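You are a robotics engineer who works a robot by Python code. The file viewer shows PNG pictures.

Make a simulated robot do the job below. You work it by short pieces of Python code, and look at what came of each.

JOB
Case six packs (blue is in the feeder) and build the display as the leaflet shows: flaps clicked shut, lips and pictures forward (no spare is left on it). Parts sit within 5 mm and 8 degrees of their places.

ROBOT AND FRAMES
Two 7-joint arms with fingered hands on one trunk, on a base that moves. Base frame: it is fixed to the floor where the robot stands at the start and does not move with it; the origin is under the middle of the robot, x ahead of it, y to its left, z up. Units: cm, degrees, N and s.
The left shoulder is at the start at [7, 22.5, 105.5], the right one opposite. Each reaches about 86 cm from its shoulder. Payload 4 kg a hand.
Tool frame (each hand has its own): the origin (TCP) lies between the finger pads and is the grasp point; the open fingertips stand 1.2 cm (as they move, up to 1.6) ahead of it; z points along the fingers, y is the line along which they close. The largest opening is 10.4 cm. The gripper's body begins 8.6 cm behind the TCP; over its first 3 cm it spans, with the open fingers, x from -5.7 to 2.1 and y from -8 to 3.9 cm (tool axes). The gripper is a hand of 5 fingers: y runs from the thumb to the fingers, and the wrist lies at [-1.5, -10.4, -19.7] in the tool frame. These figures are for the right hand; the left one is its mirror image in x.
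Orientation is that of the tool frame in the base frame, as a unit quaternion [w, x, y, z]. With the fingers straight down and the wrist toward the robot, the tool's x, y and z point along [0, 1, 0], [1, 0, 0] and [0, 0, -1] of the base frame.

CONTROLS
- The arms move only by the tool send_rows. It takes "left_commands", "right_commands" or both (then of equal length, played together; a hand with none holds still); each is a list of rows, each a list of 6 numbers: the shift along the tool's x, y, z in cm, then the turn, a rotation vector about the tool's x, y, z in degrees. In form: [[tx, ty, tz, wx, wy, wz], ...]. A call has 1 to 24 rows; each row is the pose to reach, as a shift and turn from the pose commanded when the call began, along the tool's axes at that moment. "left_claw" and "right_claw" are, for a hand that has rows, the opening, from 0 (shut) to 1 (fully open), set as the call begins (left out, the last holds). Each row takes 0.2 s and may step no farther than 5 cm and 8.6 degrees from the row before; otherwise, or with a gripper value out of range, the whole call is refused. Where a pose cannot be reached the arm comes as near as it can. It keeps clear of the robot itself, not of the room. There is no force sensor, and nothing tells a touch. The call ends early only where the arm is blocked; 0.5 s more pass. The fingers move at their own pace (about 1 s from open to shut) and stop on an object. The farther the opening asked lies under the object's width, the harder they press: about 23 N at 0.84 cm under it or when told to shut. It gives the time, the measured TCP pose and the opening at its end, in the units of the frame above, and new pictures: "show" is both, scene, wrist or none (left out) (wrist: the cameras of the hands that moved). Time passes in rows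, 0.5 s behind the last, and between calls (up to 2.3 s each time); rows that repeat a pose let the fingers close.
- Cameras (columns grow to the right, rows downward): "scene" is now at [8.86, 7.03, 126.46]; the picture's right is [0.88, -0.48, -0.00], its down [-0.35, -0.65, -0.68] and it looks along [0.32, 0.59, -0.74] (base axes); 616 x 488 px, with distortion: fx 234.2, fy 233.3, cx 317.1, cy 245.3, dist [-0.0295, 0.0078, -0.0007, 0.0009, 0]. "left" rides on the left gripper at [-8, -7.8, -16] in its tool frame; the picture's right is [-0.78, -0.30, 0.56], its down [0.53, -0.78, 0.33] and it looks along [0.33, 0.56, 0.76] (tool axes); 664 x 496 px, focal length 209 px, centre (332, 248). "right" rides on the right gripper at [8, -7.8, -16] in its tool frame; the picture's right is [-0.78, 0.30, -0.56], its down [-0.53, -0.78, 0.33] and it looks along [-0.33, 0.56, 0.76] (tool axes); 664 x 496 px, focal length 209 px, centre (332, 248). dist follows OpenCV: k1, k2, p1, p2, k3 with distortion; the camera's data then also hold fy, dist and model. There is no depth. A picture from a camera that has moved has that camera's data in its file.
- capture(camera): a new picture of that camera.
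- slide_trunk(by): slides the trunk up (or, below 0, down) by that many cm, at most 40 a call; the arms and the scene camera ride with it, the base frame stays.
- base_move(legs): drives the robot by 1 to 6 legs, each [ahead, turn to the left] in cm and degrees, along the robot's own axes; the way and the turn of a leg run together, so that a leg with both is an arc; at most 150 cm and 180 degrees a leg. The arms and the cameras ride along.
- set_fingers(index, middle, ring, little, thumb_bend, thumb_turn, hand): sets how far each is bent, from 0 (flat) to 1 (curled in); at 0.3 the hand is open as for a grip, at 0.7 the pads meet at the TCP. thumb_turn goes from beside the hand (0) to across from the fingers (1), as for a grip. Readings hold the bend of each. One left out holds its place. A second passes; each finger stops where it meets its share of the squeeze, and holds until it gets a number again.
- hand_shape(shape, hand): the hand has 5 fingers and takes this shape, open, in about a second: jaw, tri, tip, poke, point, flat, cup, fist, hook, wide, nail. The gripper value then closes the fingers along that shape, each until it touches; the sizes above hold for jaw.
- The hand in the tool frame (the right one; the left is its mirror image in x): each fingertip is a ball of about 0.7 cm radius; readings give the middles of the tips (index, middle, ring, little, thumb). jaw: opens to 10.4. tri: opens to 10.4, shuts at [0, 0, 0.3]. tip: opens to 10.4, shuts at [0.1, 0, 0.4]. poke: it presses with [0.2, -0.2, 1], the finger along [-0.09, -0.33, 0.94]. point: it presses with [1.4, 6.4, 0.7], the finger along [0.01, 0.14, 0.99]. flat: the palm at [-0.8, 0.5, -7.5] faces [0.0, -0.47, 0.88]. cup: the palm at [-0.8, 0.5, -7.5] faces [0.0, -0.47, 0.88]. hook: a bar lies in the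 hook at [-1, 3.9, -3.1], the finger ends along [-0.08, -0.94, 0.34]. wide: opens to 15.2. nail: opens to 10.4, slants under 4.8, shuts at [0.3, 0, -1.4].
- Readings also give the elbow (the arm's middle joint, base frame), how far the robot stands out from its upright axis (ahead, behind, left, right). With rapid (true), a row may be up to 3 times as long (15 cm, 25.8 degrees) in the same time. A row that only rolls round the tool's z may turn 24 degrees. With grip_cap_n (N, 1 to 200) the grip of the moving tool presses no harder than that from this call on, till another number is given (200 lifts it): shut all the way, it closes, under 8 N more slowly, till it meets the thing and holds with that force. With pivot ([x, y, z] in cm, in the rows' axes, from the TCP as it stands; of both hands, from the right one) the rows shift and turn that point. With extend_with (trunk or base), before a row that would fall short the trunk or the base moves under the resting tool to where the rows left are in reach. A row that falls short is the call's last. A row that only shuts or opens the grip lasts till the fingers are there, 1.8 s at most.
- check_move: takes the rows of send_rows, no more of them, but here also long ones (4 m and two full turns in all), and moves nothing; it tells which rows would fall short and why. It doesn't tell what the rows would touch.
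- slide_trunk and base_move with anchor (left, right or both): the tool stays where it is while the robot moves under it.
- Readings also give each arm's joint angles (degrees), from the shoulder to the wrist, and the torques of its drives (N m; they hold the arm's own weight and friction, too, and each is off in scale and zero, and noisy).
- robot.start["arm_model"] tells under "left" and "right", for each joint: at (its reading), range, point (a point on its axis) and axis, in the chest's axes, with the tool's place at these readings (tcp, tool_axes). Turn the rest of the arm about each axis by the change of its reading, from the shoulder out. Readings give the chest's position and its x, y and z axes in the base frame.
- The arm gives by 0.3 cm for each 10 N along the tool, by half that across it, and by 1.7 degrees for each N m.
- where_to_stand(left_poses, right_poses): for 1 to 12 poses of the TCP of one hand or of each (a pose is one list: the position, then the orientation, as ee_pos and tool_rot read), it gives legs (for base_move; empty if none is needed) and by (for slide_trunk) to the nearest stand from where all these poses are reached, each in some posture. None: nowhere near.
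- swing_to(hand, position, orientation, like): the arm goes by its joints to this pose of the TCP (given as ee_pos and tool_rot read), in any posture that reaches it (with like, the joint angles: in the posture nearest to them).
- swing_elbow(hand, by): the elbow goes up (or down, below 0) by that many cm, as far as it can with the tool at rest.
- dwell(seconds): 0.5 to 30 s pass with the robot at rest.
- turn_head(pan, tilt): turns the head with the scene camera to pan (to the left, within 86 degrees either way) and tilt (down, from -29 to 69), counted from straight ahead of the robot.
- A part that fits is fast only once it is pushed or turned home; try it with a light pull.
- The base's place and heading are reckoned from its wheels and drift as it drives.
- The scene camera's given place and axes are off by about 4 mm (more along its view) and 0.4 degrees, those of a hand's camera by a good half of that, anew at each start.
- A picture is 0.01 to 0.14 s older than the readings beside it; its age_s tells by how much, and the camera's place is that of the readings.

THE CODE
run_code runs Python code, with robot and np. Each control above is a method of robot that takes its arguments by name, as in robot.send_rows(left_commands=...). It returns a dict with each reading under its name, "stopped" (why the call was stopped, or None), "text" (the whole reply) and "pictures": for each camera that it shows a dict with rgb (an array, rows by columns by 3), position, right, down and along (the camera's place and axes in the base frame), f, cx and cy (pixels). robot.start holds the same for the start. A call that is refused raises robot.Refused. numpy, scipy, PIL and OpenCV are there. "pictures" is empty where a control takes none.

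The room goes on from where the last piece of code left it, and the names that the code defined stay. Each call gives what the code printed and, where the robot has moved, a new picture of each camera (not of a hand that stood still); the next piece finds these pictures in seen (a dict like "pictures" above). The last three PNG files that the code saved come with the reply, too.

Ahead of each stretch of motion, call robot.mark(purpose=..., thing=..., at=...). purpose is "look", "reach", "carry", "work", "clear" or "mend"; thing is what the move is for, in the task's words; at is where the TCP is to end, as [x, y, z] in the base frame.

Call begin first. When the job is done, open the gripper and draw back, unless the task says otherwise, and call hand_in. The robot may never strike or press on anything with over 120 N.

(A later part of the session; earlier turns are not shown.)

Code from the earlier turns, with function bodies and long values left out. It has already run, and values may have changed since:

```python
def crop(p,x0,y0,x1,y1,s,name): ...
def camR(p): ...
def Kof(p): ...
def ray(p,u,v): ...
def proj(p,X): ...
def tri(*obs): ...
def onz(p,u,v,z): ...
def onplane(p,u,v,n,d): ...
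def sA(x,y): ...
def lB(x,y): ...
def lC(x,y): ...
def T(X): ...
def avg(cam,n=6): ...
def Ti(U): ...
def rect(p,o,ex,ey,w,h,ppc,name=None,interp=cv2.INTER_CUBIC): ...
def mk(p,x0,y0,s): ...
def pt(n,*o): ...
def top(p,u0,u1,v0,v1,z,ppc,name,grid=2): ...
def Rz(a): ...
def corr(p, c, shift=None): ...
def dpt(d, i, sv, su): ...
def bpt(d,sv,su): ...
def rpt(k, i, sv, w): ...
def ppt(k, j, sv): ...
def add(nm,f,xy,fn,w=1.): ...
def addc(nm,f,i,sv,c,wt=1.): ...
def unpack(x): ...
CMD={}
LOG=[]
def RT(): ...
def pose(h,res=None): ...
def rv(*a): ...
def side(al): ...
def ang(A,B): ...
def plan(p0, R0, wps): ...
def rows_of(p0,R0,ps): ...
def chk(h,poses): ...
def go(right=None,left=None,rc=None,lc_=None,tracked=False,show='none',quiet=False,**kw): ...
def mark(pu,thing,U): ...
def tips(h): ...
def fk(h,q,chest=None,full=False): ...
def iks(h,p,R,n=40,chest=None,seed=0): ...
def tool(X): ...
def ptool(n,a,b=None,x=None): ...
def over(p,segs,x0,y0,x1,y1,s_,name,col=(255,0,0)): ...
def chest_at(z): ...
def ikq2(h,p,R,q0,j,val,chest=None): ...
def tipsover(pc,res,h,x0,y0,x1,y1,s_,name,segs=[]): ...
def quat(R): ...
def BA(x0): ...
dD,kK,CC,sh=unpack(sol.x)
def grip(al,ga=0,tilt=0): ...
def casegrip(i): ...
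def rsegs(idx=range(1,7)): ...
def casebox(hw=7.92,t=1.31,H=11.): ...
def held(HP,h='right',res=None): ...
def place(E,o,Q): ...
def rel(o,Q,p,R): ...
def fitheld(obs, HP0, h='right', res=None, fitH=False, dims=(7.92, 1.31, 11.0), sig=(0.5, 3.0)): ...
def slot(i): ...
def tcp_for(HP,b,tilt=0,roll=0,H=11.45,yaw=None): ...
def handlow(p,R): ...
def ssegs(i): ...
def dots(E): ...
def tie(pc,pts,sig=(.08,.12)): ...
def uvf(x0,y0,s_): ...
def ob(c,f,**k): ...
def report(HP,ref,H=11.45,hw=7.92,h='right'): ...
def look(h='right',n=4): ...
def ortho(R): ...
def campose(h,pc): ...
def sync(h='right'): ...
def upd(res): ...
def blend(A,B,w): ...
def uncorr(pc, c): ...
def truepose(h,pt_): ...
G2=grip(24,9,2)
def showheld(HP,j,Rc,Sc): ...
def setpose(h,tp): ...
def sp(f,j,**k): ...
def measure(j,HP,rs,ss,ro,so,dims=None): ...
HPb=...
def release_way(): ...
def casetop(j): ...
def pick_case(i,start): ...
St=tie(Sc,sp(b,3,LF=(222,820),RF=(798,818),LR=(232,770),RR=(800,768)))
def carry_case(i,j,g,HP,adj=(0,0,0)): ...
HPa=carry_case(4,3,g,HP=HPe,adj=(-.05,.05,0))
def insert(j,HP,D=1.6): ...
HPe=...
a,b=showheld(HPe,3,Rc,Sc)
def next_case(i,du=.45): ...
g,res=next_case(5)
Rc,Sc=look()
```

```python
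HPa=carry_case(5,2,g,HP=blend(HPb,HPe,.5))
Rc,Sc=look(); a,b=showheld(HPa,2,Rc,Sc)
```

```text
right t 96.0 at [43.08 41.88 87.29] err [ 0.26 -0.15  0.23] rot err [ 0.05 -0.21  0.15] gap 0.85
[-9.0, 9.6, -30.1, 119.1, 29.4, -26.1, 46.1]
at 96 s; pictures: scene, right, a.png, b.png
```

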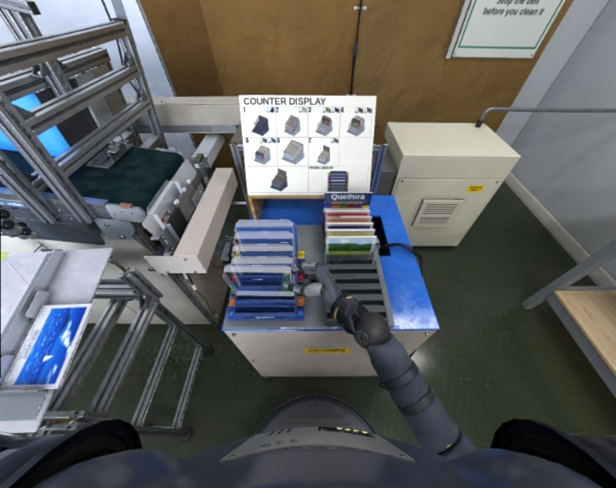

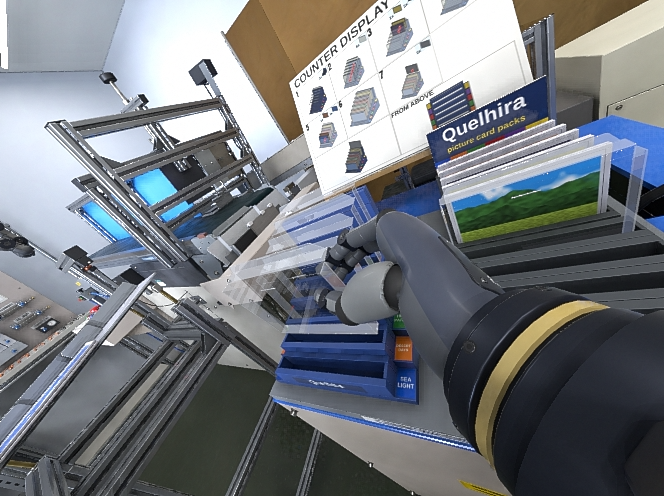

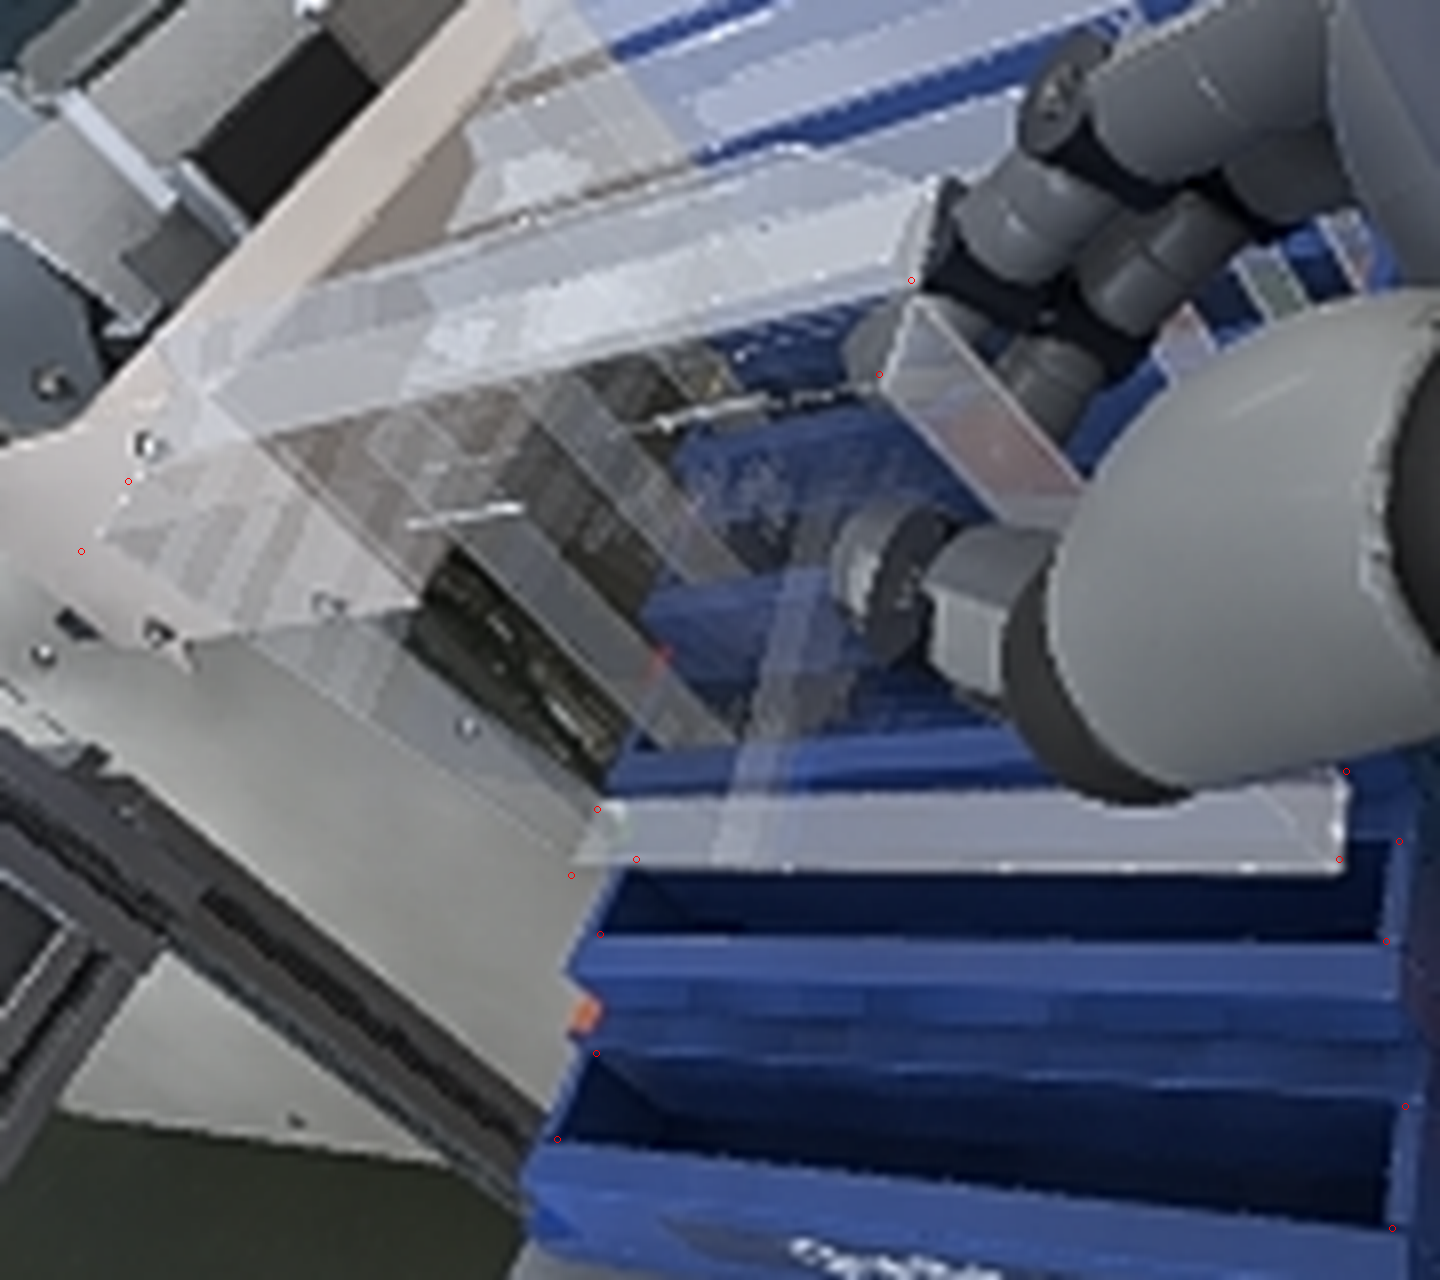

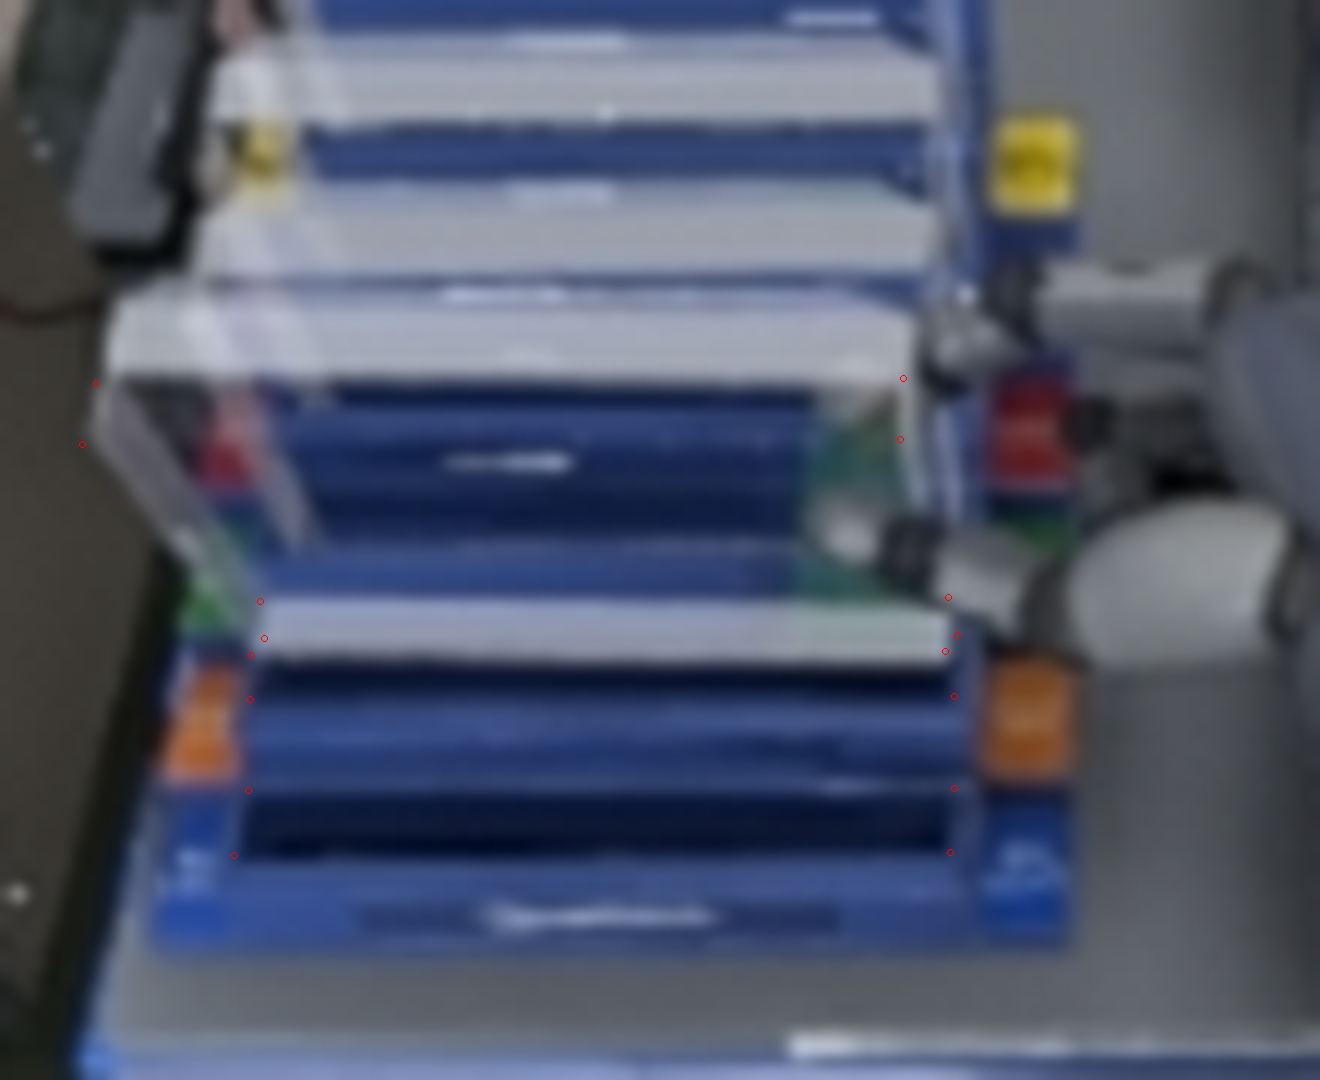

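```python
HPf=measure(2,HPa,sp(a,2,LF=(595,934),RF=(1381,941),RR=(1392,840))+sp(a,1,LR=(592,1052),LF=(551,1139),RR=(1400,1105),RF=(1385,1230)),sp(b,1,LF=(238,858),RF=(950,856),LR=(250,794),RR=(952,793)),
 dict(TRF=(882,392),TRH=(917,293),TLF=(92,545),TLH=(138,473),BLF=(570,863),BLR=(598,798),BRF=(1342,873),BRR=(1350,778)),dict(BLF=(250,655),BRF=(950,662),BLR=(262,598),BRR=(952,605),TLH=(105,375),TRH=(915,385)))
res=insert(2,HPf); print(res['right_joint angles'],res['right_joint torques'],LOG[-2]['right_joint torques'])
Rc,Sc=look(); a,b=showheld(HPf,2,Rc,Sc)
```

```text
tie [ 0.06  0.01  0.01 -0.01  0.06 -0.04] res [ 0.06 -0.04 -0.06  0.05  0.16  0.12 -0.07  0.12  0.12 -0.01 -0.11  0.07  0.08 -0.25]
tie [-0.   -0.02 -0.    0.04 -0.01  0.01] res [-0.27  0.02  0.11 -0.03 -0.07 -0.03  0.23 -0.16]
true-cmd [ 0.17 -0.08  0.14] [-0.04 -0.2  -0.02]
fit [ 0.11 -0.17 -0.02  0.41 -0.18 -0.92  0.  ] sd [0.05 0.05 0.05 0.17 0.26 0.19 0.5 ] res px [ 0.27 -0.24  0.03  0.17 -0.38 -0.35 -0.18 -0.11  0.55  0.26  0.34  0.22 -0.38 -0.43 -0.25  0.4   0.47 -0.35 -0.17 -0.12  0.36 -0.09 -0.06  0.13  0.08  0.37
 -0.37  0.47]
roll/tilt/yaw [ 0.42 -7.38 -1.02] bottom L [ 0.39 -0.17  1.61] R [ 0.12 -0.17  1.47]
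right t 98.7 at [43.32 42.28 84.14] err [-0.11  0.11 -0.05] rot err [0.29 0.26 0.11] gap 0.85
[-7.8, 10.5, -31.0, 114.6, 32.0, -25.7, 46.6] [4.26, -1.83, 0.8, 7.48, 0.29, 1.3, 0.1] [3.7, -2.07, 0.6, 7.28, 0.23, 1.3, 0.07]
at 99 s; pictures: scene, right, a.png, b.png
```

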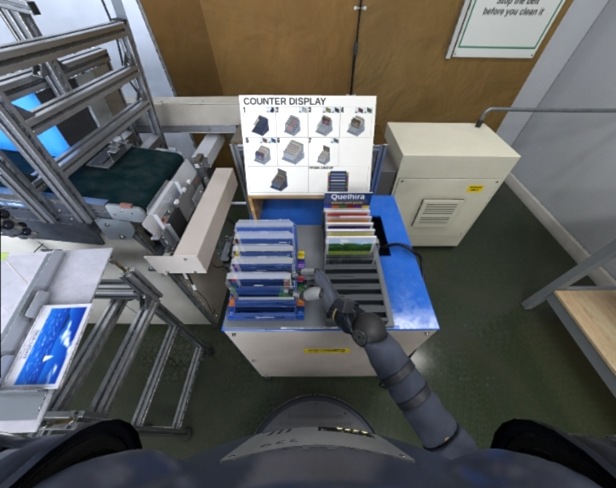

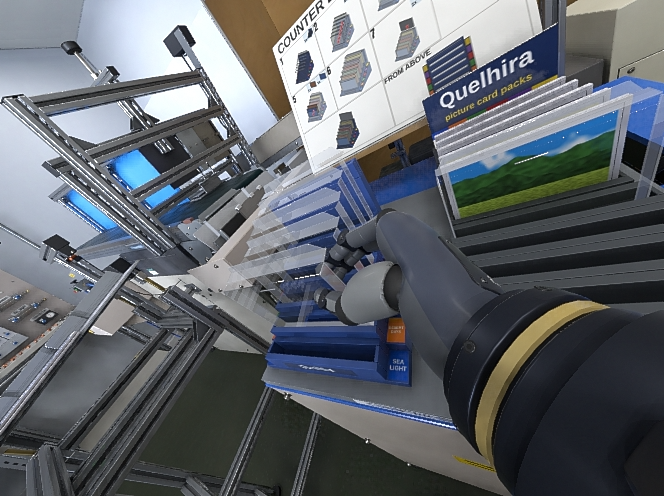

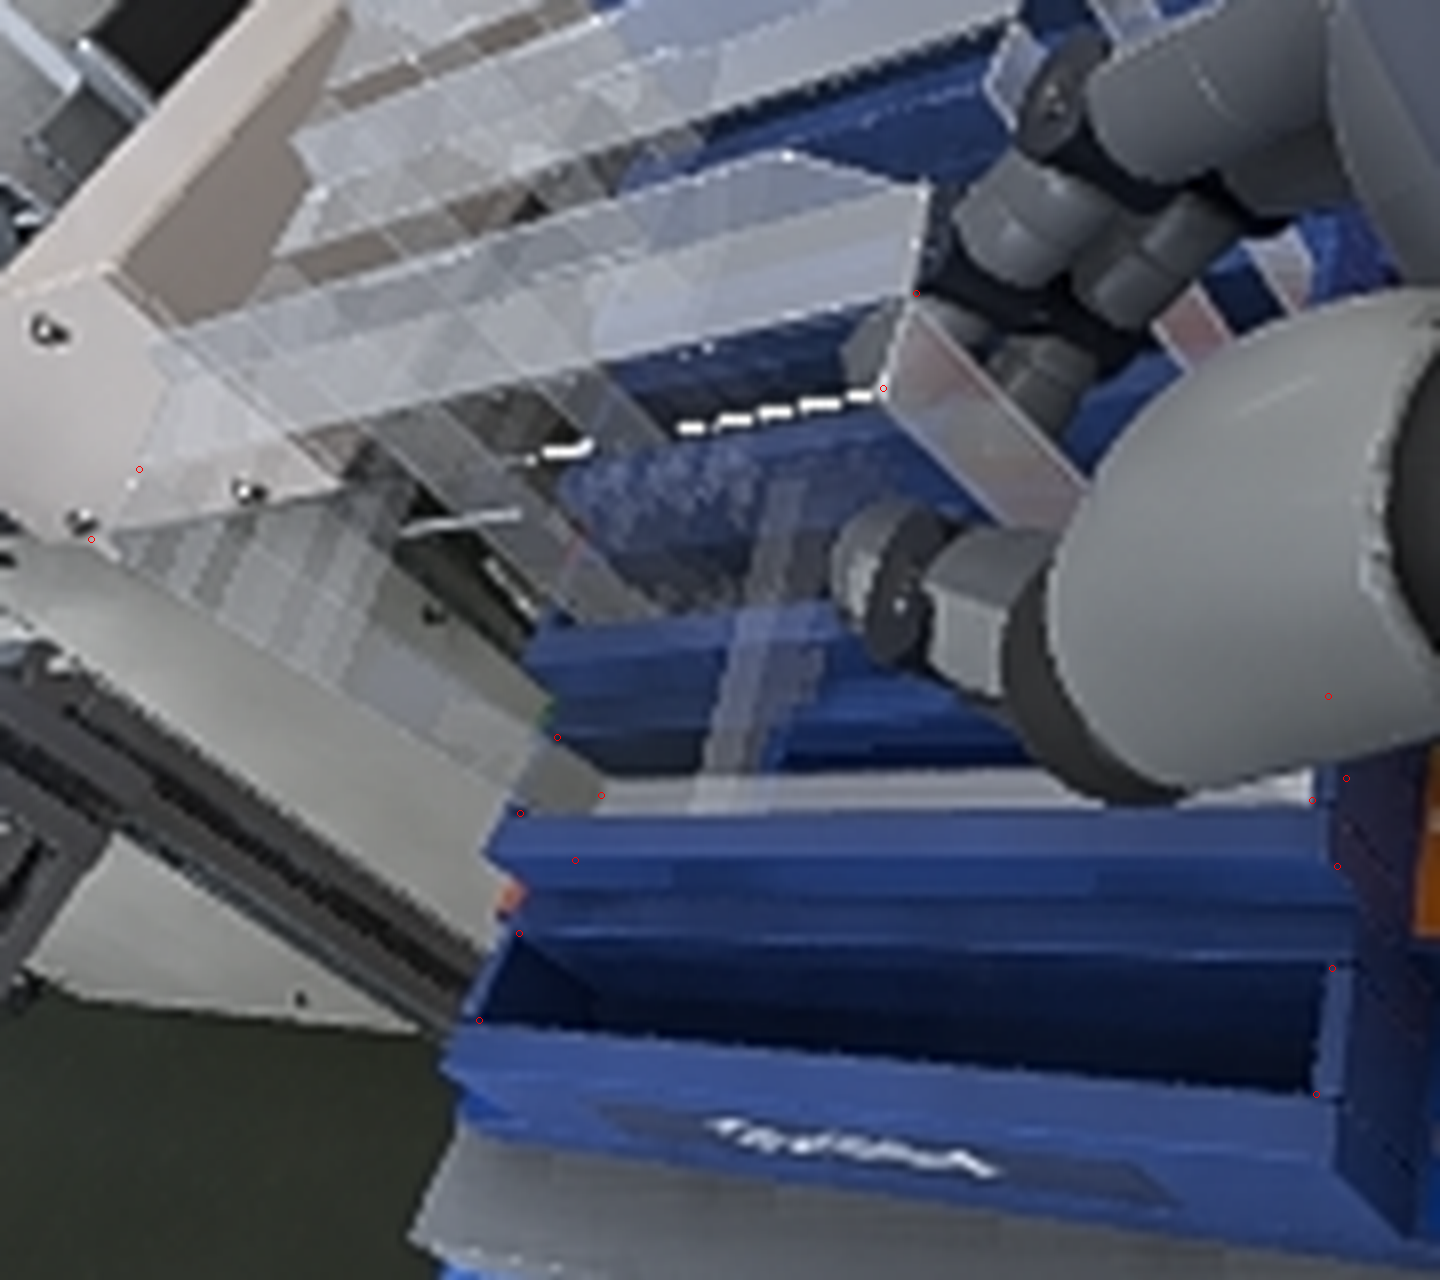

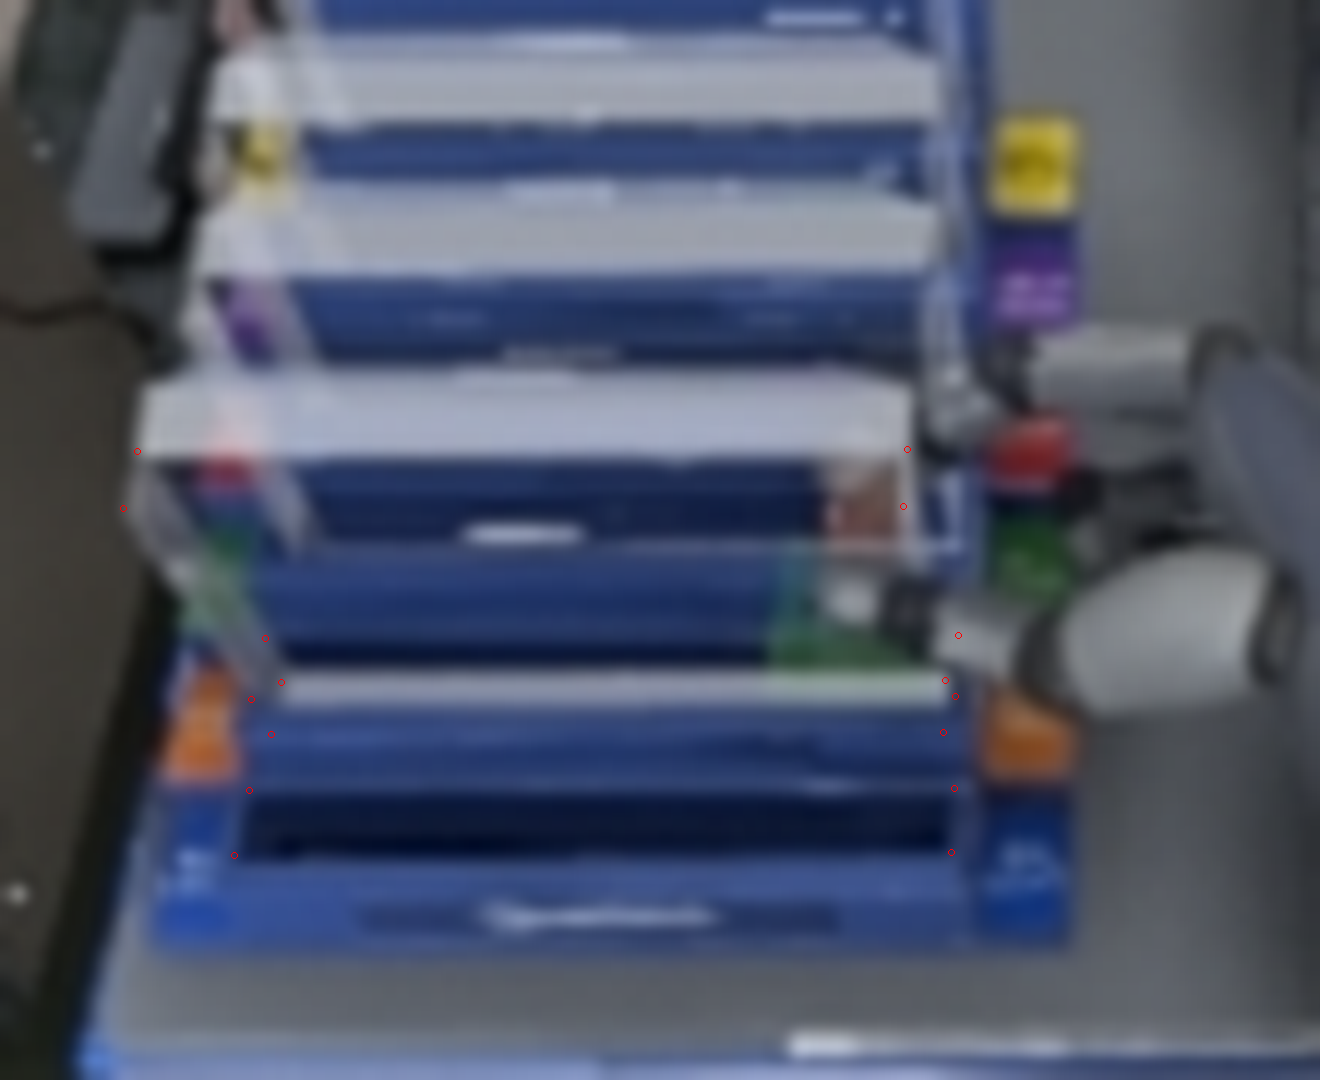

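```python
g,res=next_case(6,du=.6)
Rc,Sc=look()
tipsover(Rc,res,'right',220,190,400,370,7.5,'a.png',rsegs(range(6,7)))
crop(Sc,215,215,325,315,10,'b.png')
```

```text
right t 105.8 at [57.23 17.28 80.89] err [ 0.1   0.19 -0.16] rot err [-0.08 -0.02  0.09] gap 1.93
[45.1, 57.4, -81.0, 89.3, 44.1, 14.7, 89.5] [[58.8  17.7  81.55]
 [58.92 17.13 80.11]
 [55.53 17.75 80.61]]
at 106 s; pictures: scene, right, a.png, b.png
```

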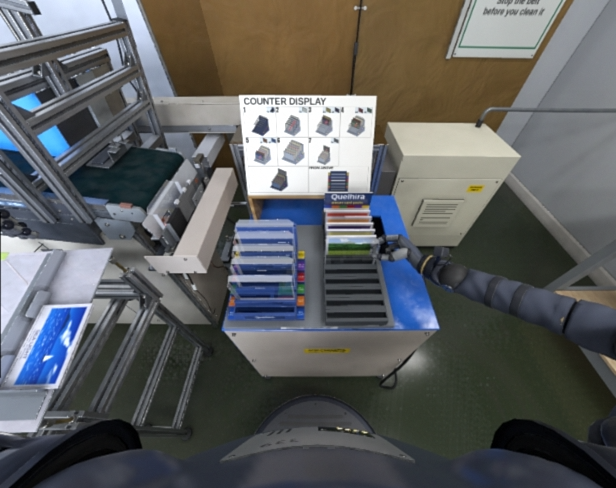

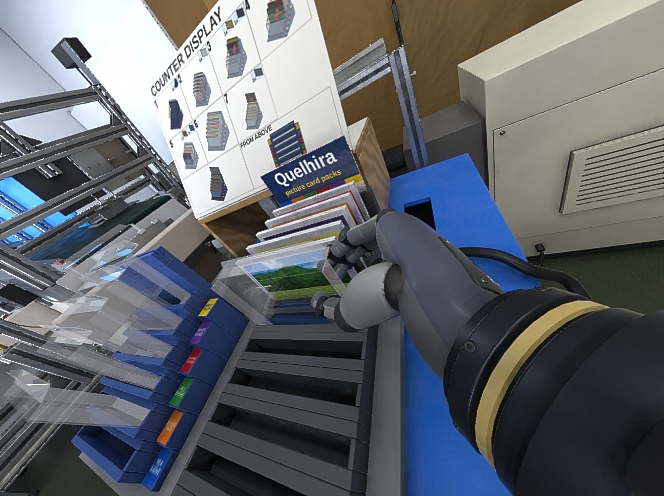

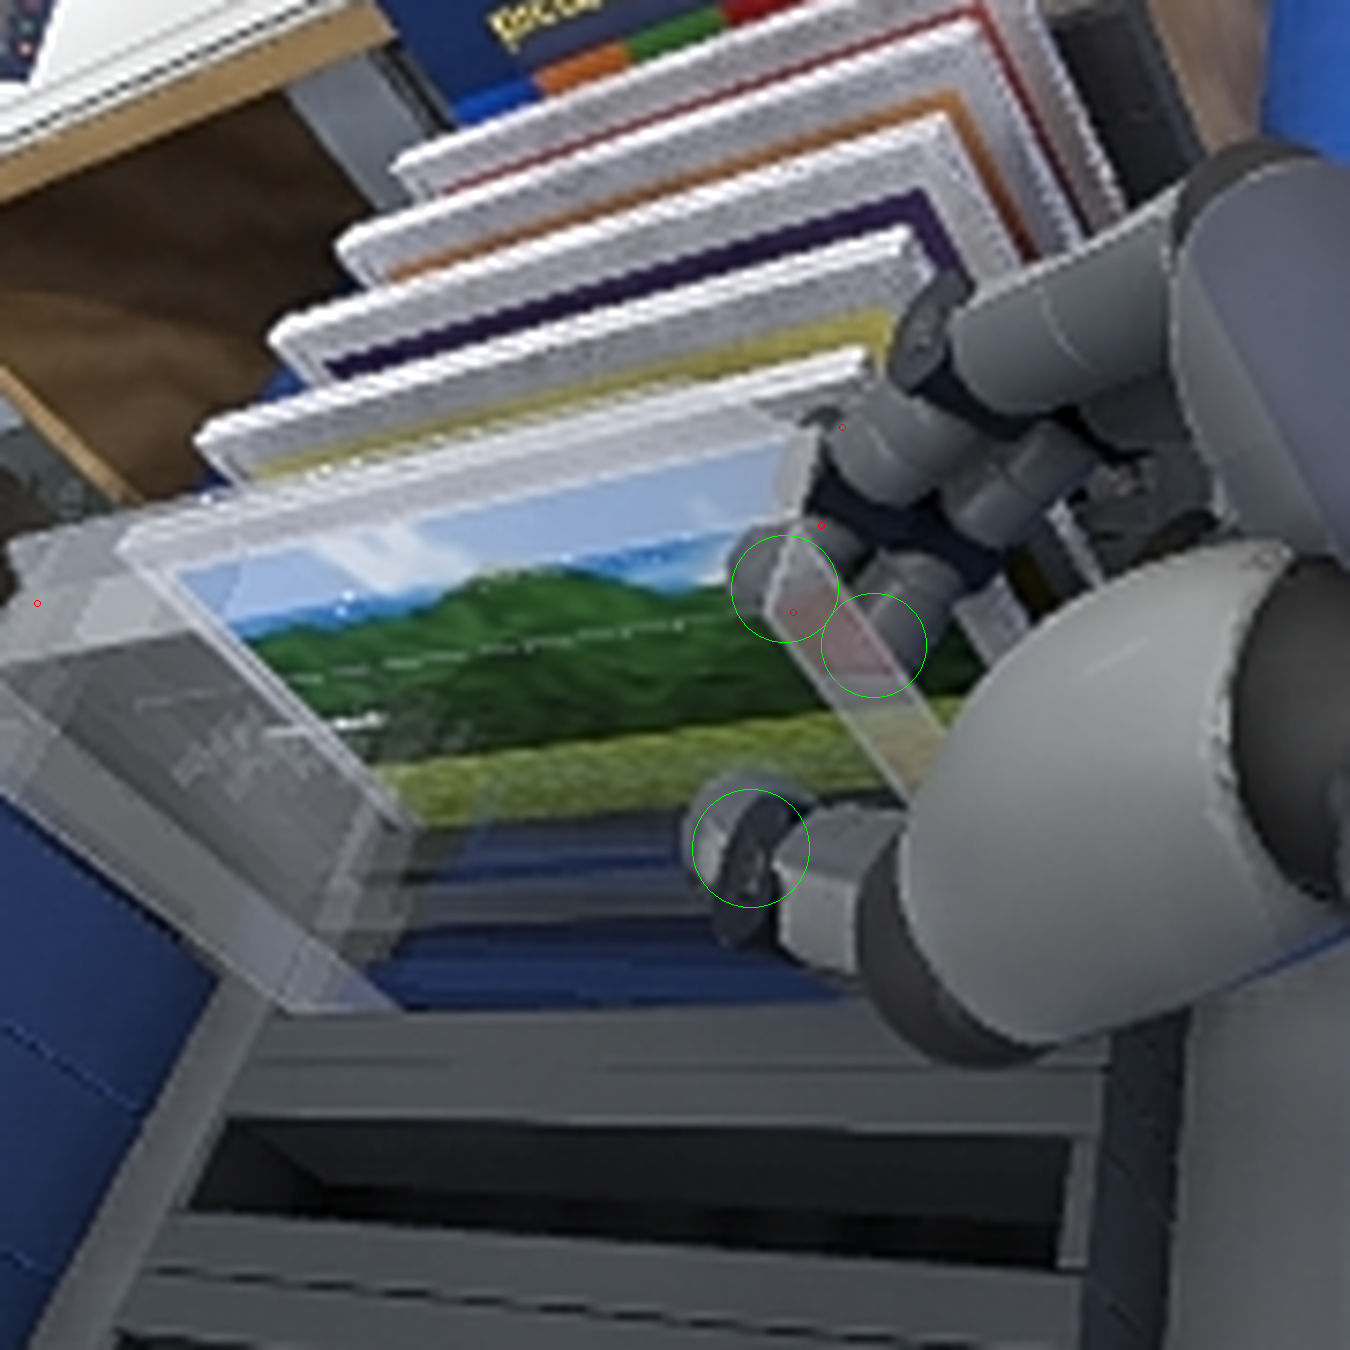

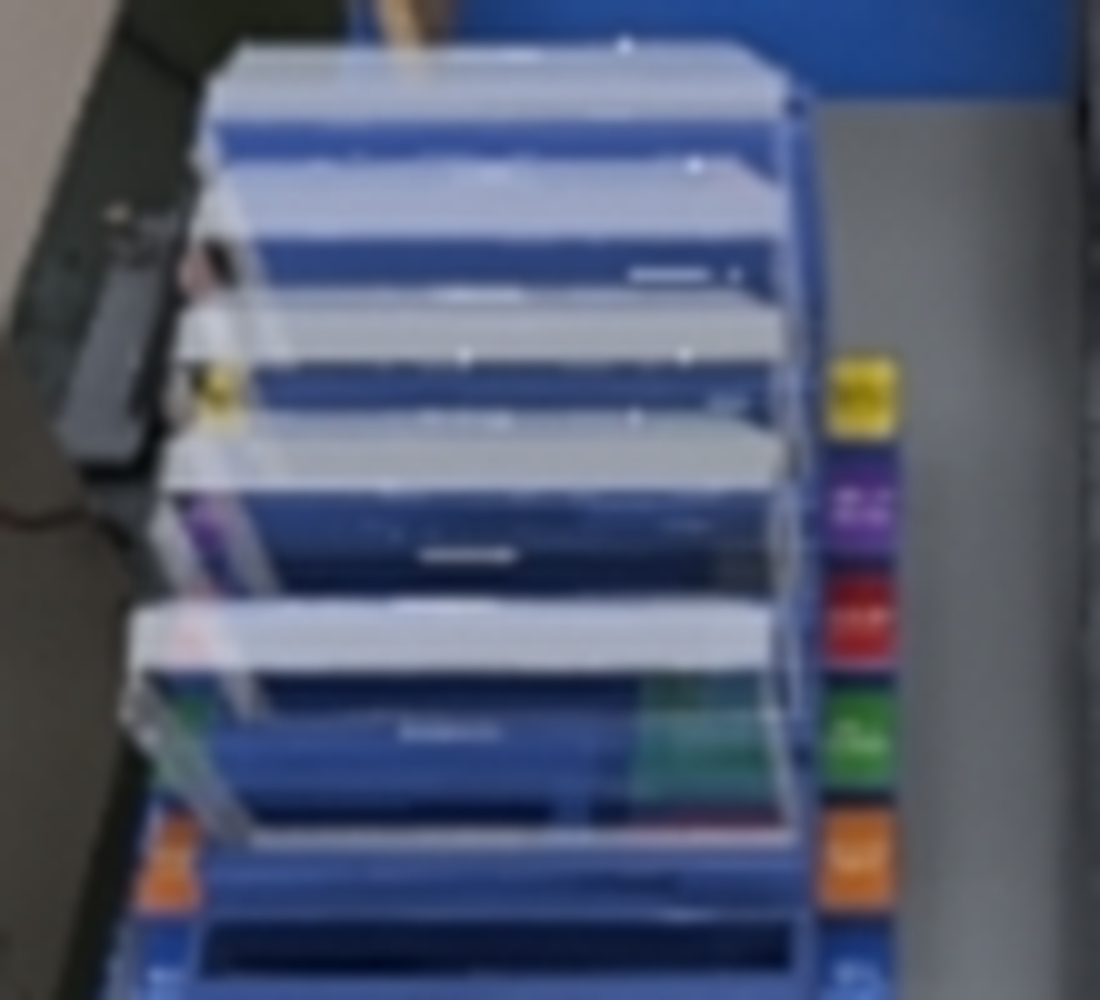

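```python
HPa=blend(HPe,HPf,.5)
p1,R1=tcp_for(HPa,slot(1)+[-.1,0,1.4],7)
print(chk('right',[(g+[0,0,6],G2),([40,19,88],G2),([38,28,88],R1),(p1+[-1.5,0,1.8],R1),(p1,R1),(p1-[0,0,3],R1)]))
HPa=carry_case(6,1,g,HP=HPa)
Rc,Sc=look(); a,b=showheld(HPa,1,Rc,Sc)
```

```text
every row is in reach
right fingertips at the last pose, as now bent (base frame): [[19.2, 55.7, 84.0], [19.6, 55.3, 82.5], [19.3, 48.7, 82.3], [19.6, 47.8, 81.4], [16.3, 54.4, 82.7]]
right t 112.2 at [39.32 42.14 85.92] err [-0.19  0.04 -0.03] rot err [0.2  0.07 0.23] gap 0.99
[-11.9, 15.5, -35.8, 121.4, 18.8, -20.4, 58.1]
at 113 s; pictures: scene, right, a.png, b.png
```

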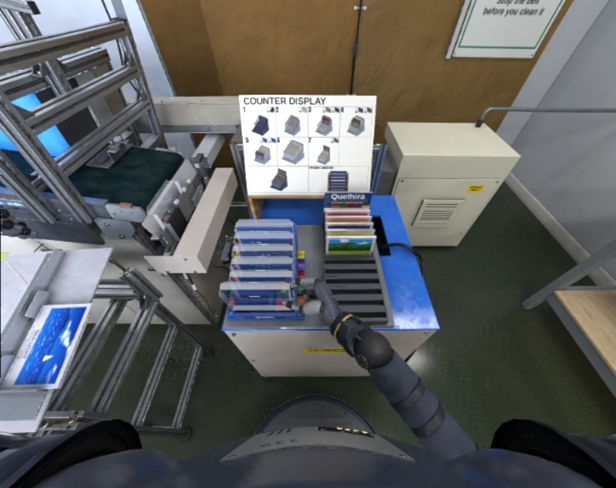

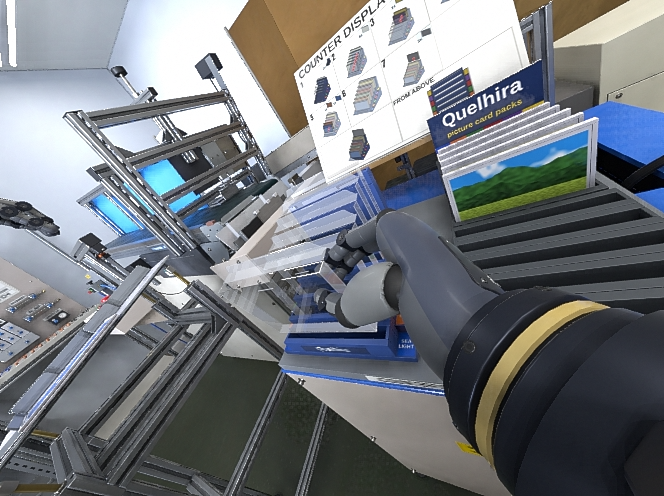

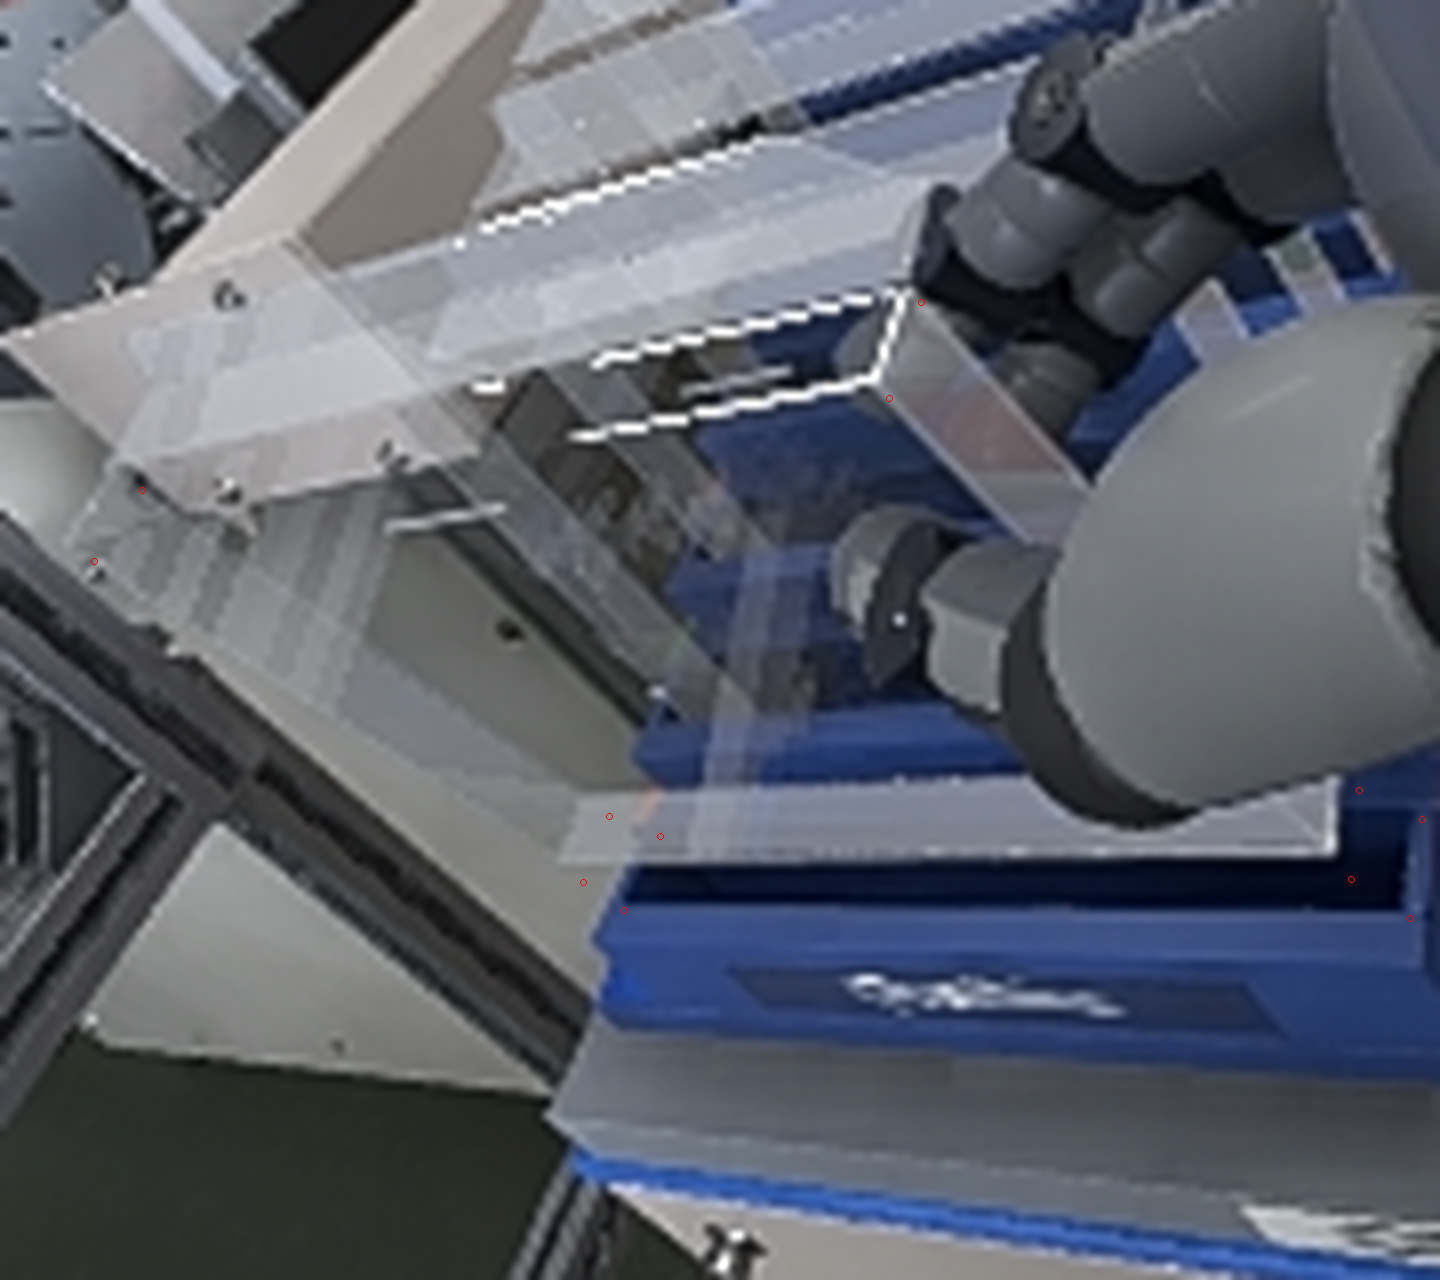

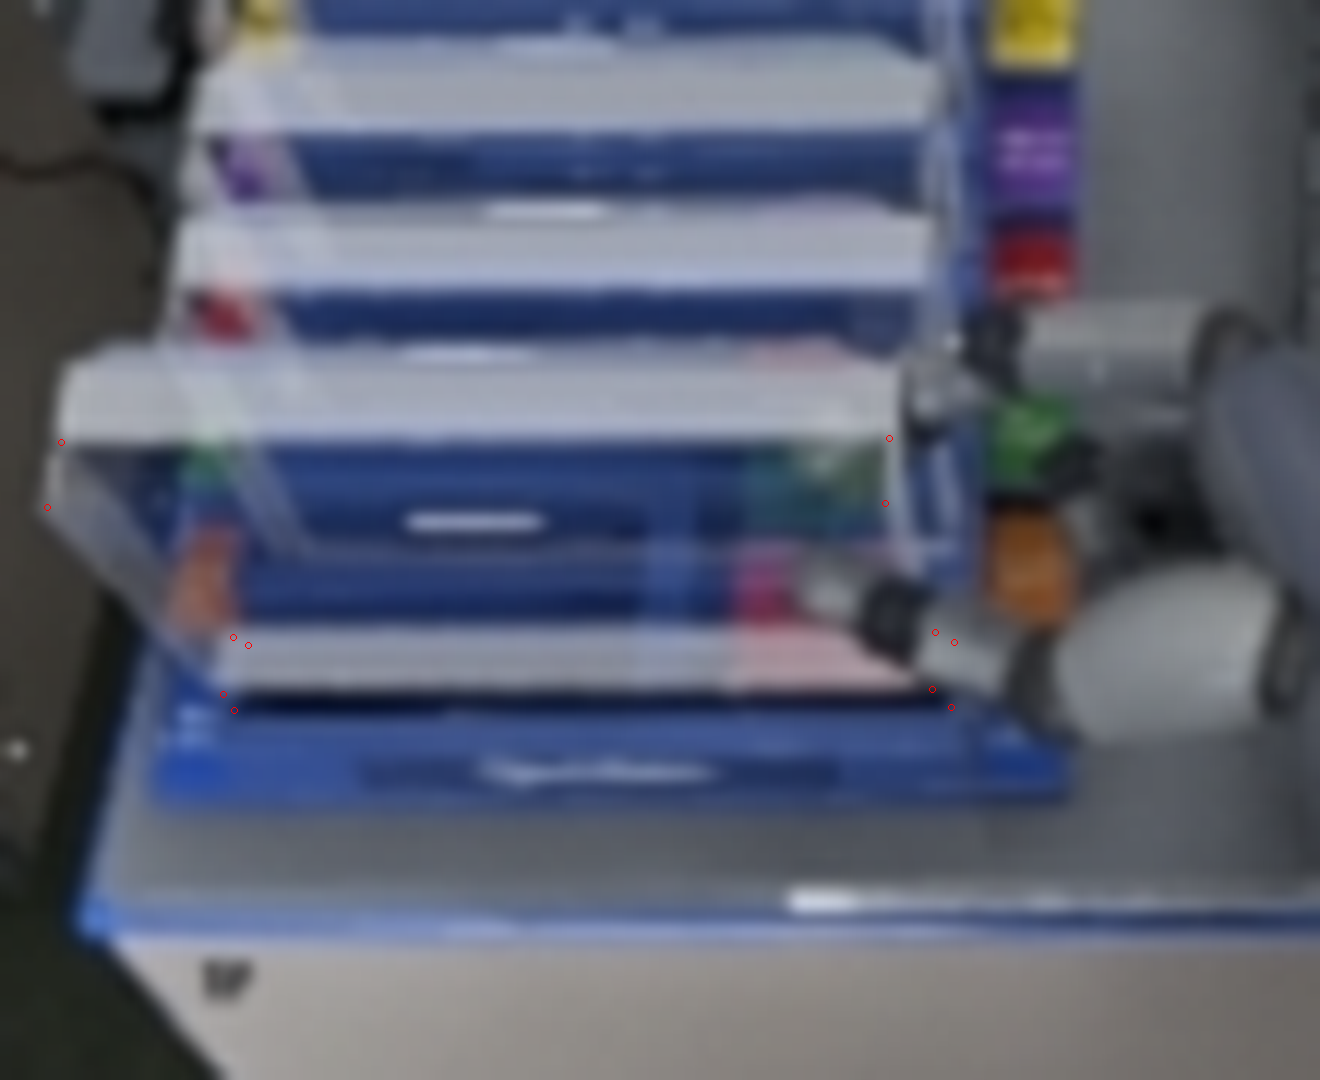

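```python
HPg=measure(1,HPa,sp(a,1,LF=(614,903),RF=(1401,910),RR=(1411,808)),sp(b,1,LF=(238,714),RF=(950,712)),
 dict(TRF=(874,380),TRH=(908,287),TLF=(65,540),TLH=(112,466),BLF=(555,862),BLR=(580,795),BRF=(1335,853)),dict(BLF=(218,692),BLR=(230,628),TLH=(60,446),TRH=(893,442)))
s_=slot(1);HP=HPg
w=[(*tcp_for(HP,s_+[0,0,.6],8,1),.5),(*tcp_for(HP,s_+[0,0,-.1],8,1),.35),(*tcp_for(HP,s_+[-.2,0,-.2],8,1),.35),(*tcp_for(HP,s_+[-.42,0,-.35],8,.7),.35),(*tcp_for(HP,s_+[-.3,0,-.8],7,.3),.35),(*tcp_for(HP,s_+[0,0,-1.6],3.5,0),.45),(*tcp_for(HP,s_+[0,0,-2.1],1.5,0),.45)]
res=go(right=w,tracked=True); print(res['right_joint angles'],res['right_joint torques'],LOG[-2]['right_joint torques'])
Rc,Sc=look(); a,b=showheld(HPg,1,Rc,Sc)
```

```text
tie [ 0.08  0.08 -0.01 -0.08  0.13 -0.02] res [ 0.35  0.01 -0.18 -0.05  0.17  0.3 ]
tie [-0.01 -0.02 -0.    0.04 -0.02  0.01] res [-0.24 -0.07  0.18 -0.12]
true-cmd [-0.16  0.1  -0.1 ] [-0.01 -0.    0.15]
fit [-0.09 -0.19  0.41  1.19 -0.76  0.11  0.  ] sd [0.05 0.06 0.06 0.19 0.29 0.22 0.5 ] res px [ 0.21  0.05 -0.02 -0.48 -0.27  0.12 -0.16  0.42  0.49 -0.14  0.61 -0.03 -0.42  0.53 -0.18 -0.4  -0.35  0.14  0.   -0.45  0.21 -0.1 ]
roll/tilt/yaw [ 1.18 -7.76  0.22] bottom L [-0.31  0.15  1.88] R [-0.23  0.15  1.56]
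right t 115.9 at [40.58 42.03 82.37] err [ 0.02 -0.21  0.1 ] rot err [-0.03  0.28  0.04] gap 0.93
[-10.1, 14.6, -35.2, 116.5, 21.0, -23.4, 59.6] [3.08, -1.39, 0.89, 7.12, 0.1, 1.6, 0.02] [2.06, -0.96, 0.99, 7.55, 0.06, 1.39, 0.06]
at 116 s; pictures: scene, right, a.png, b.png
```

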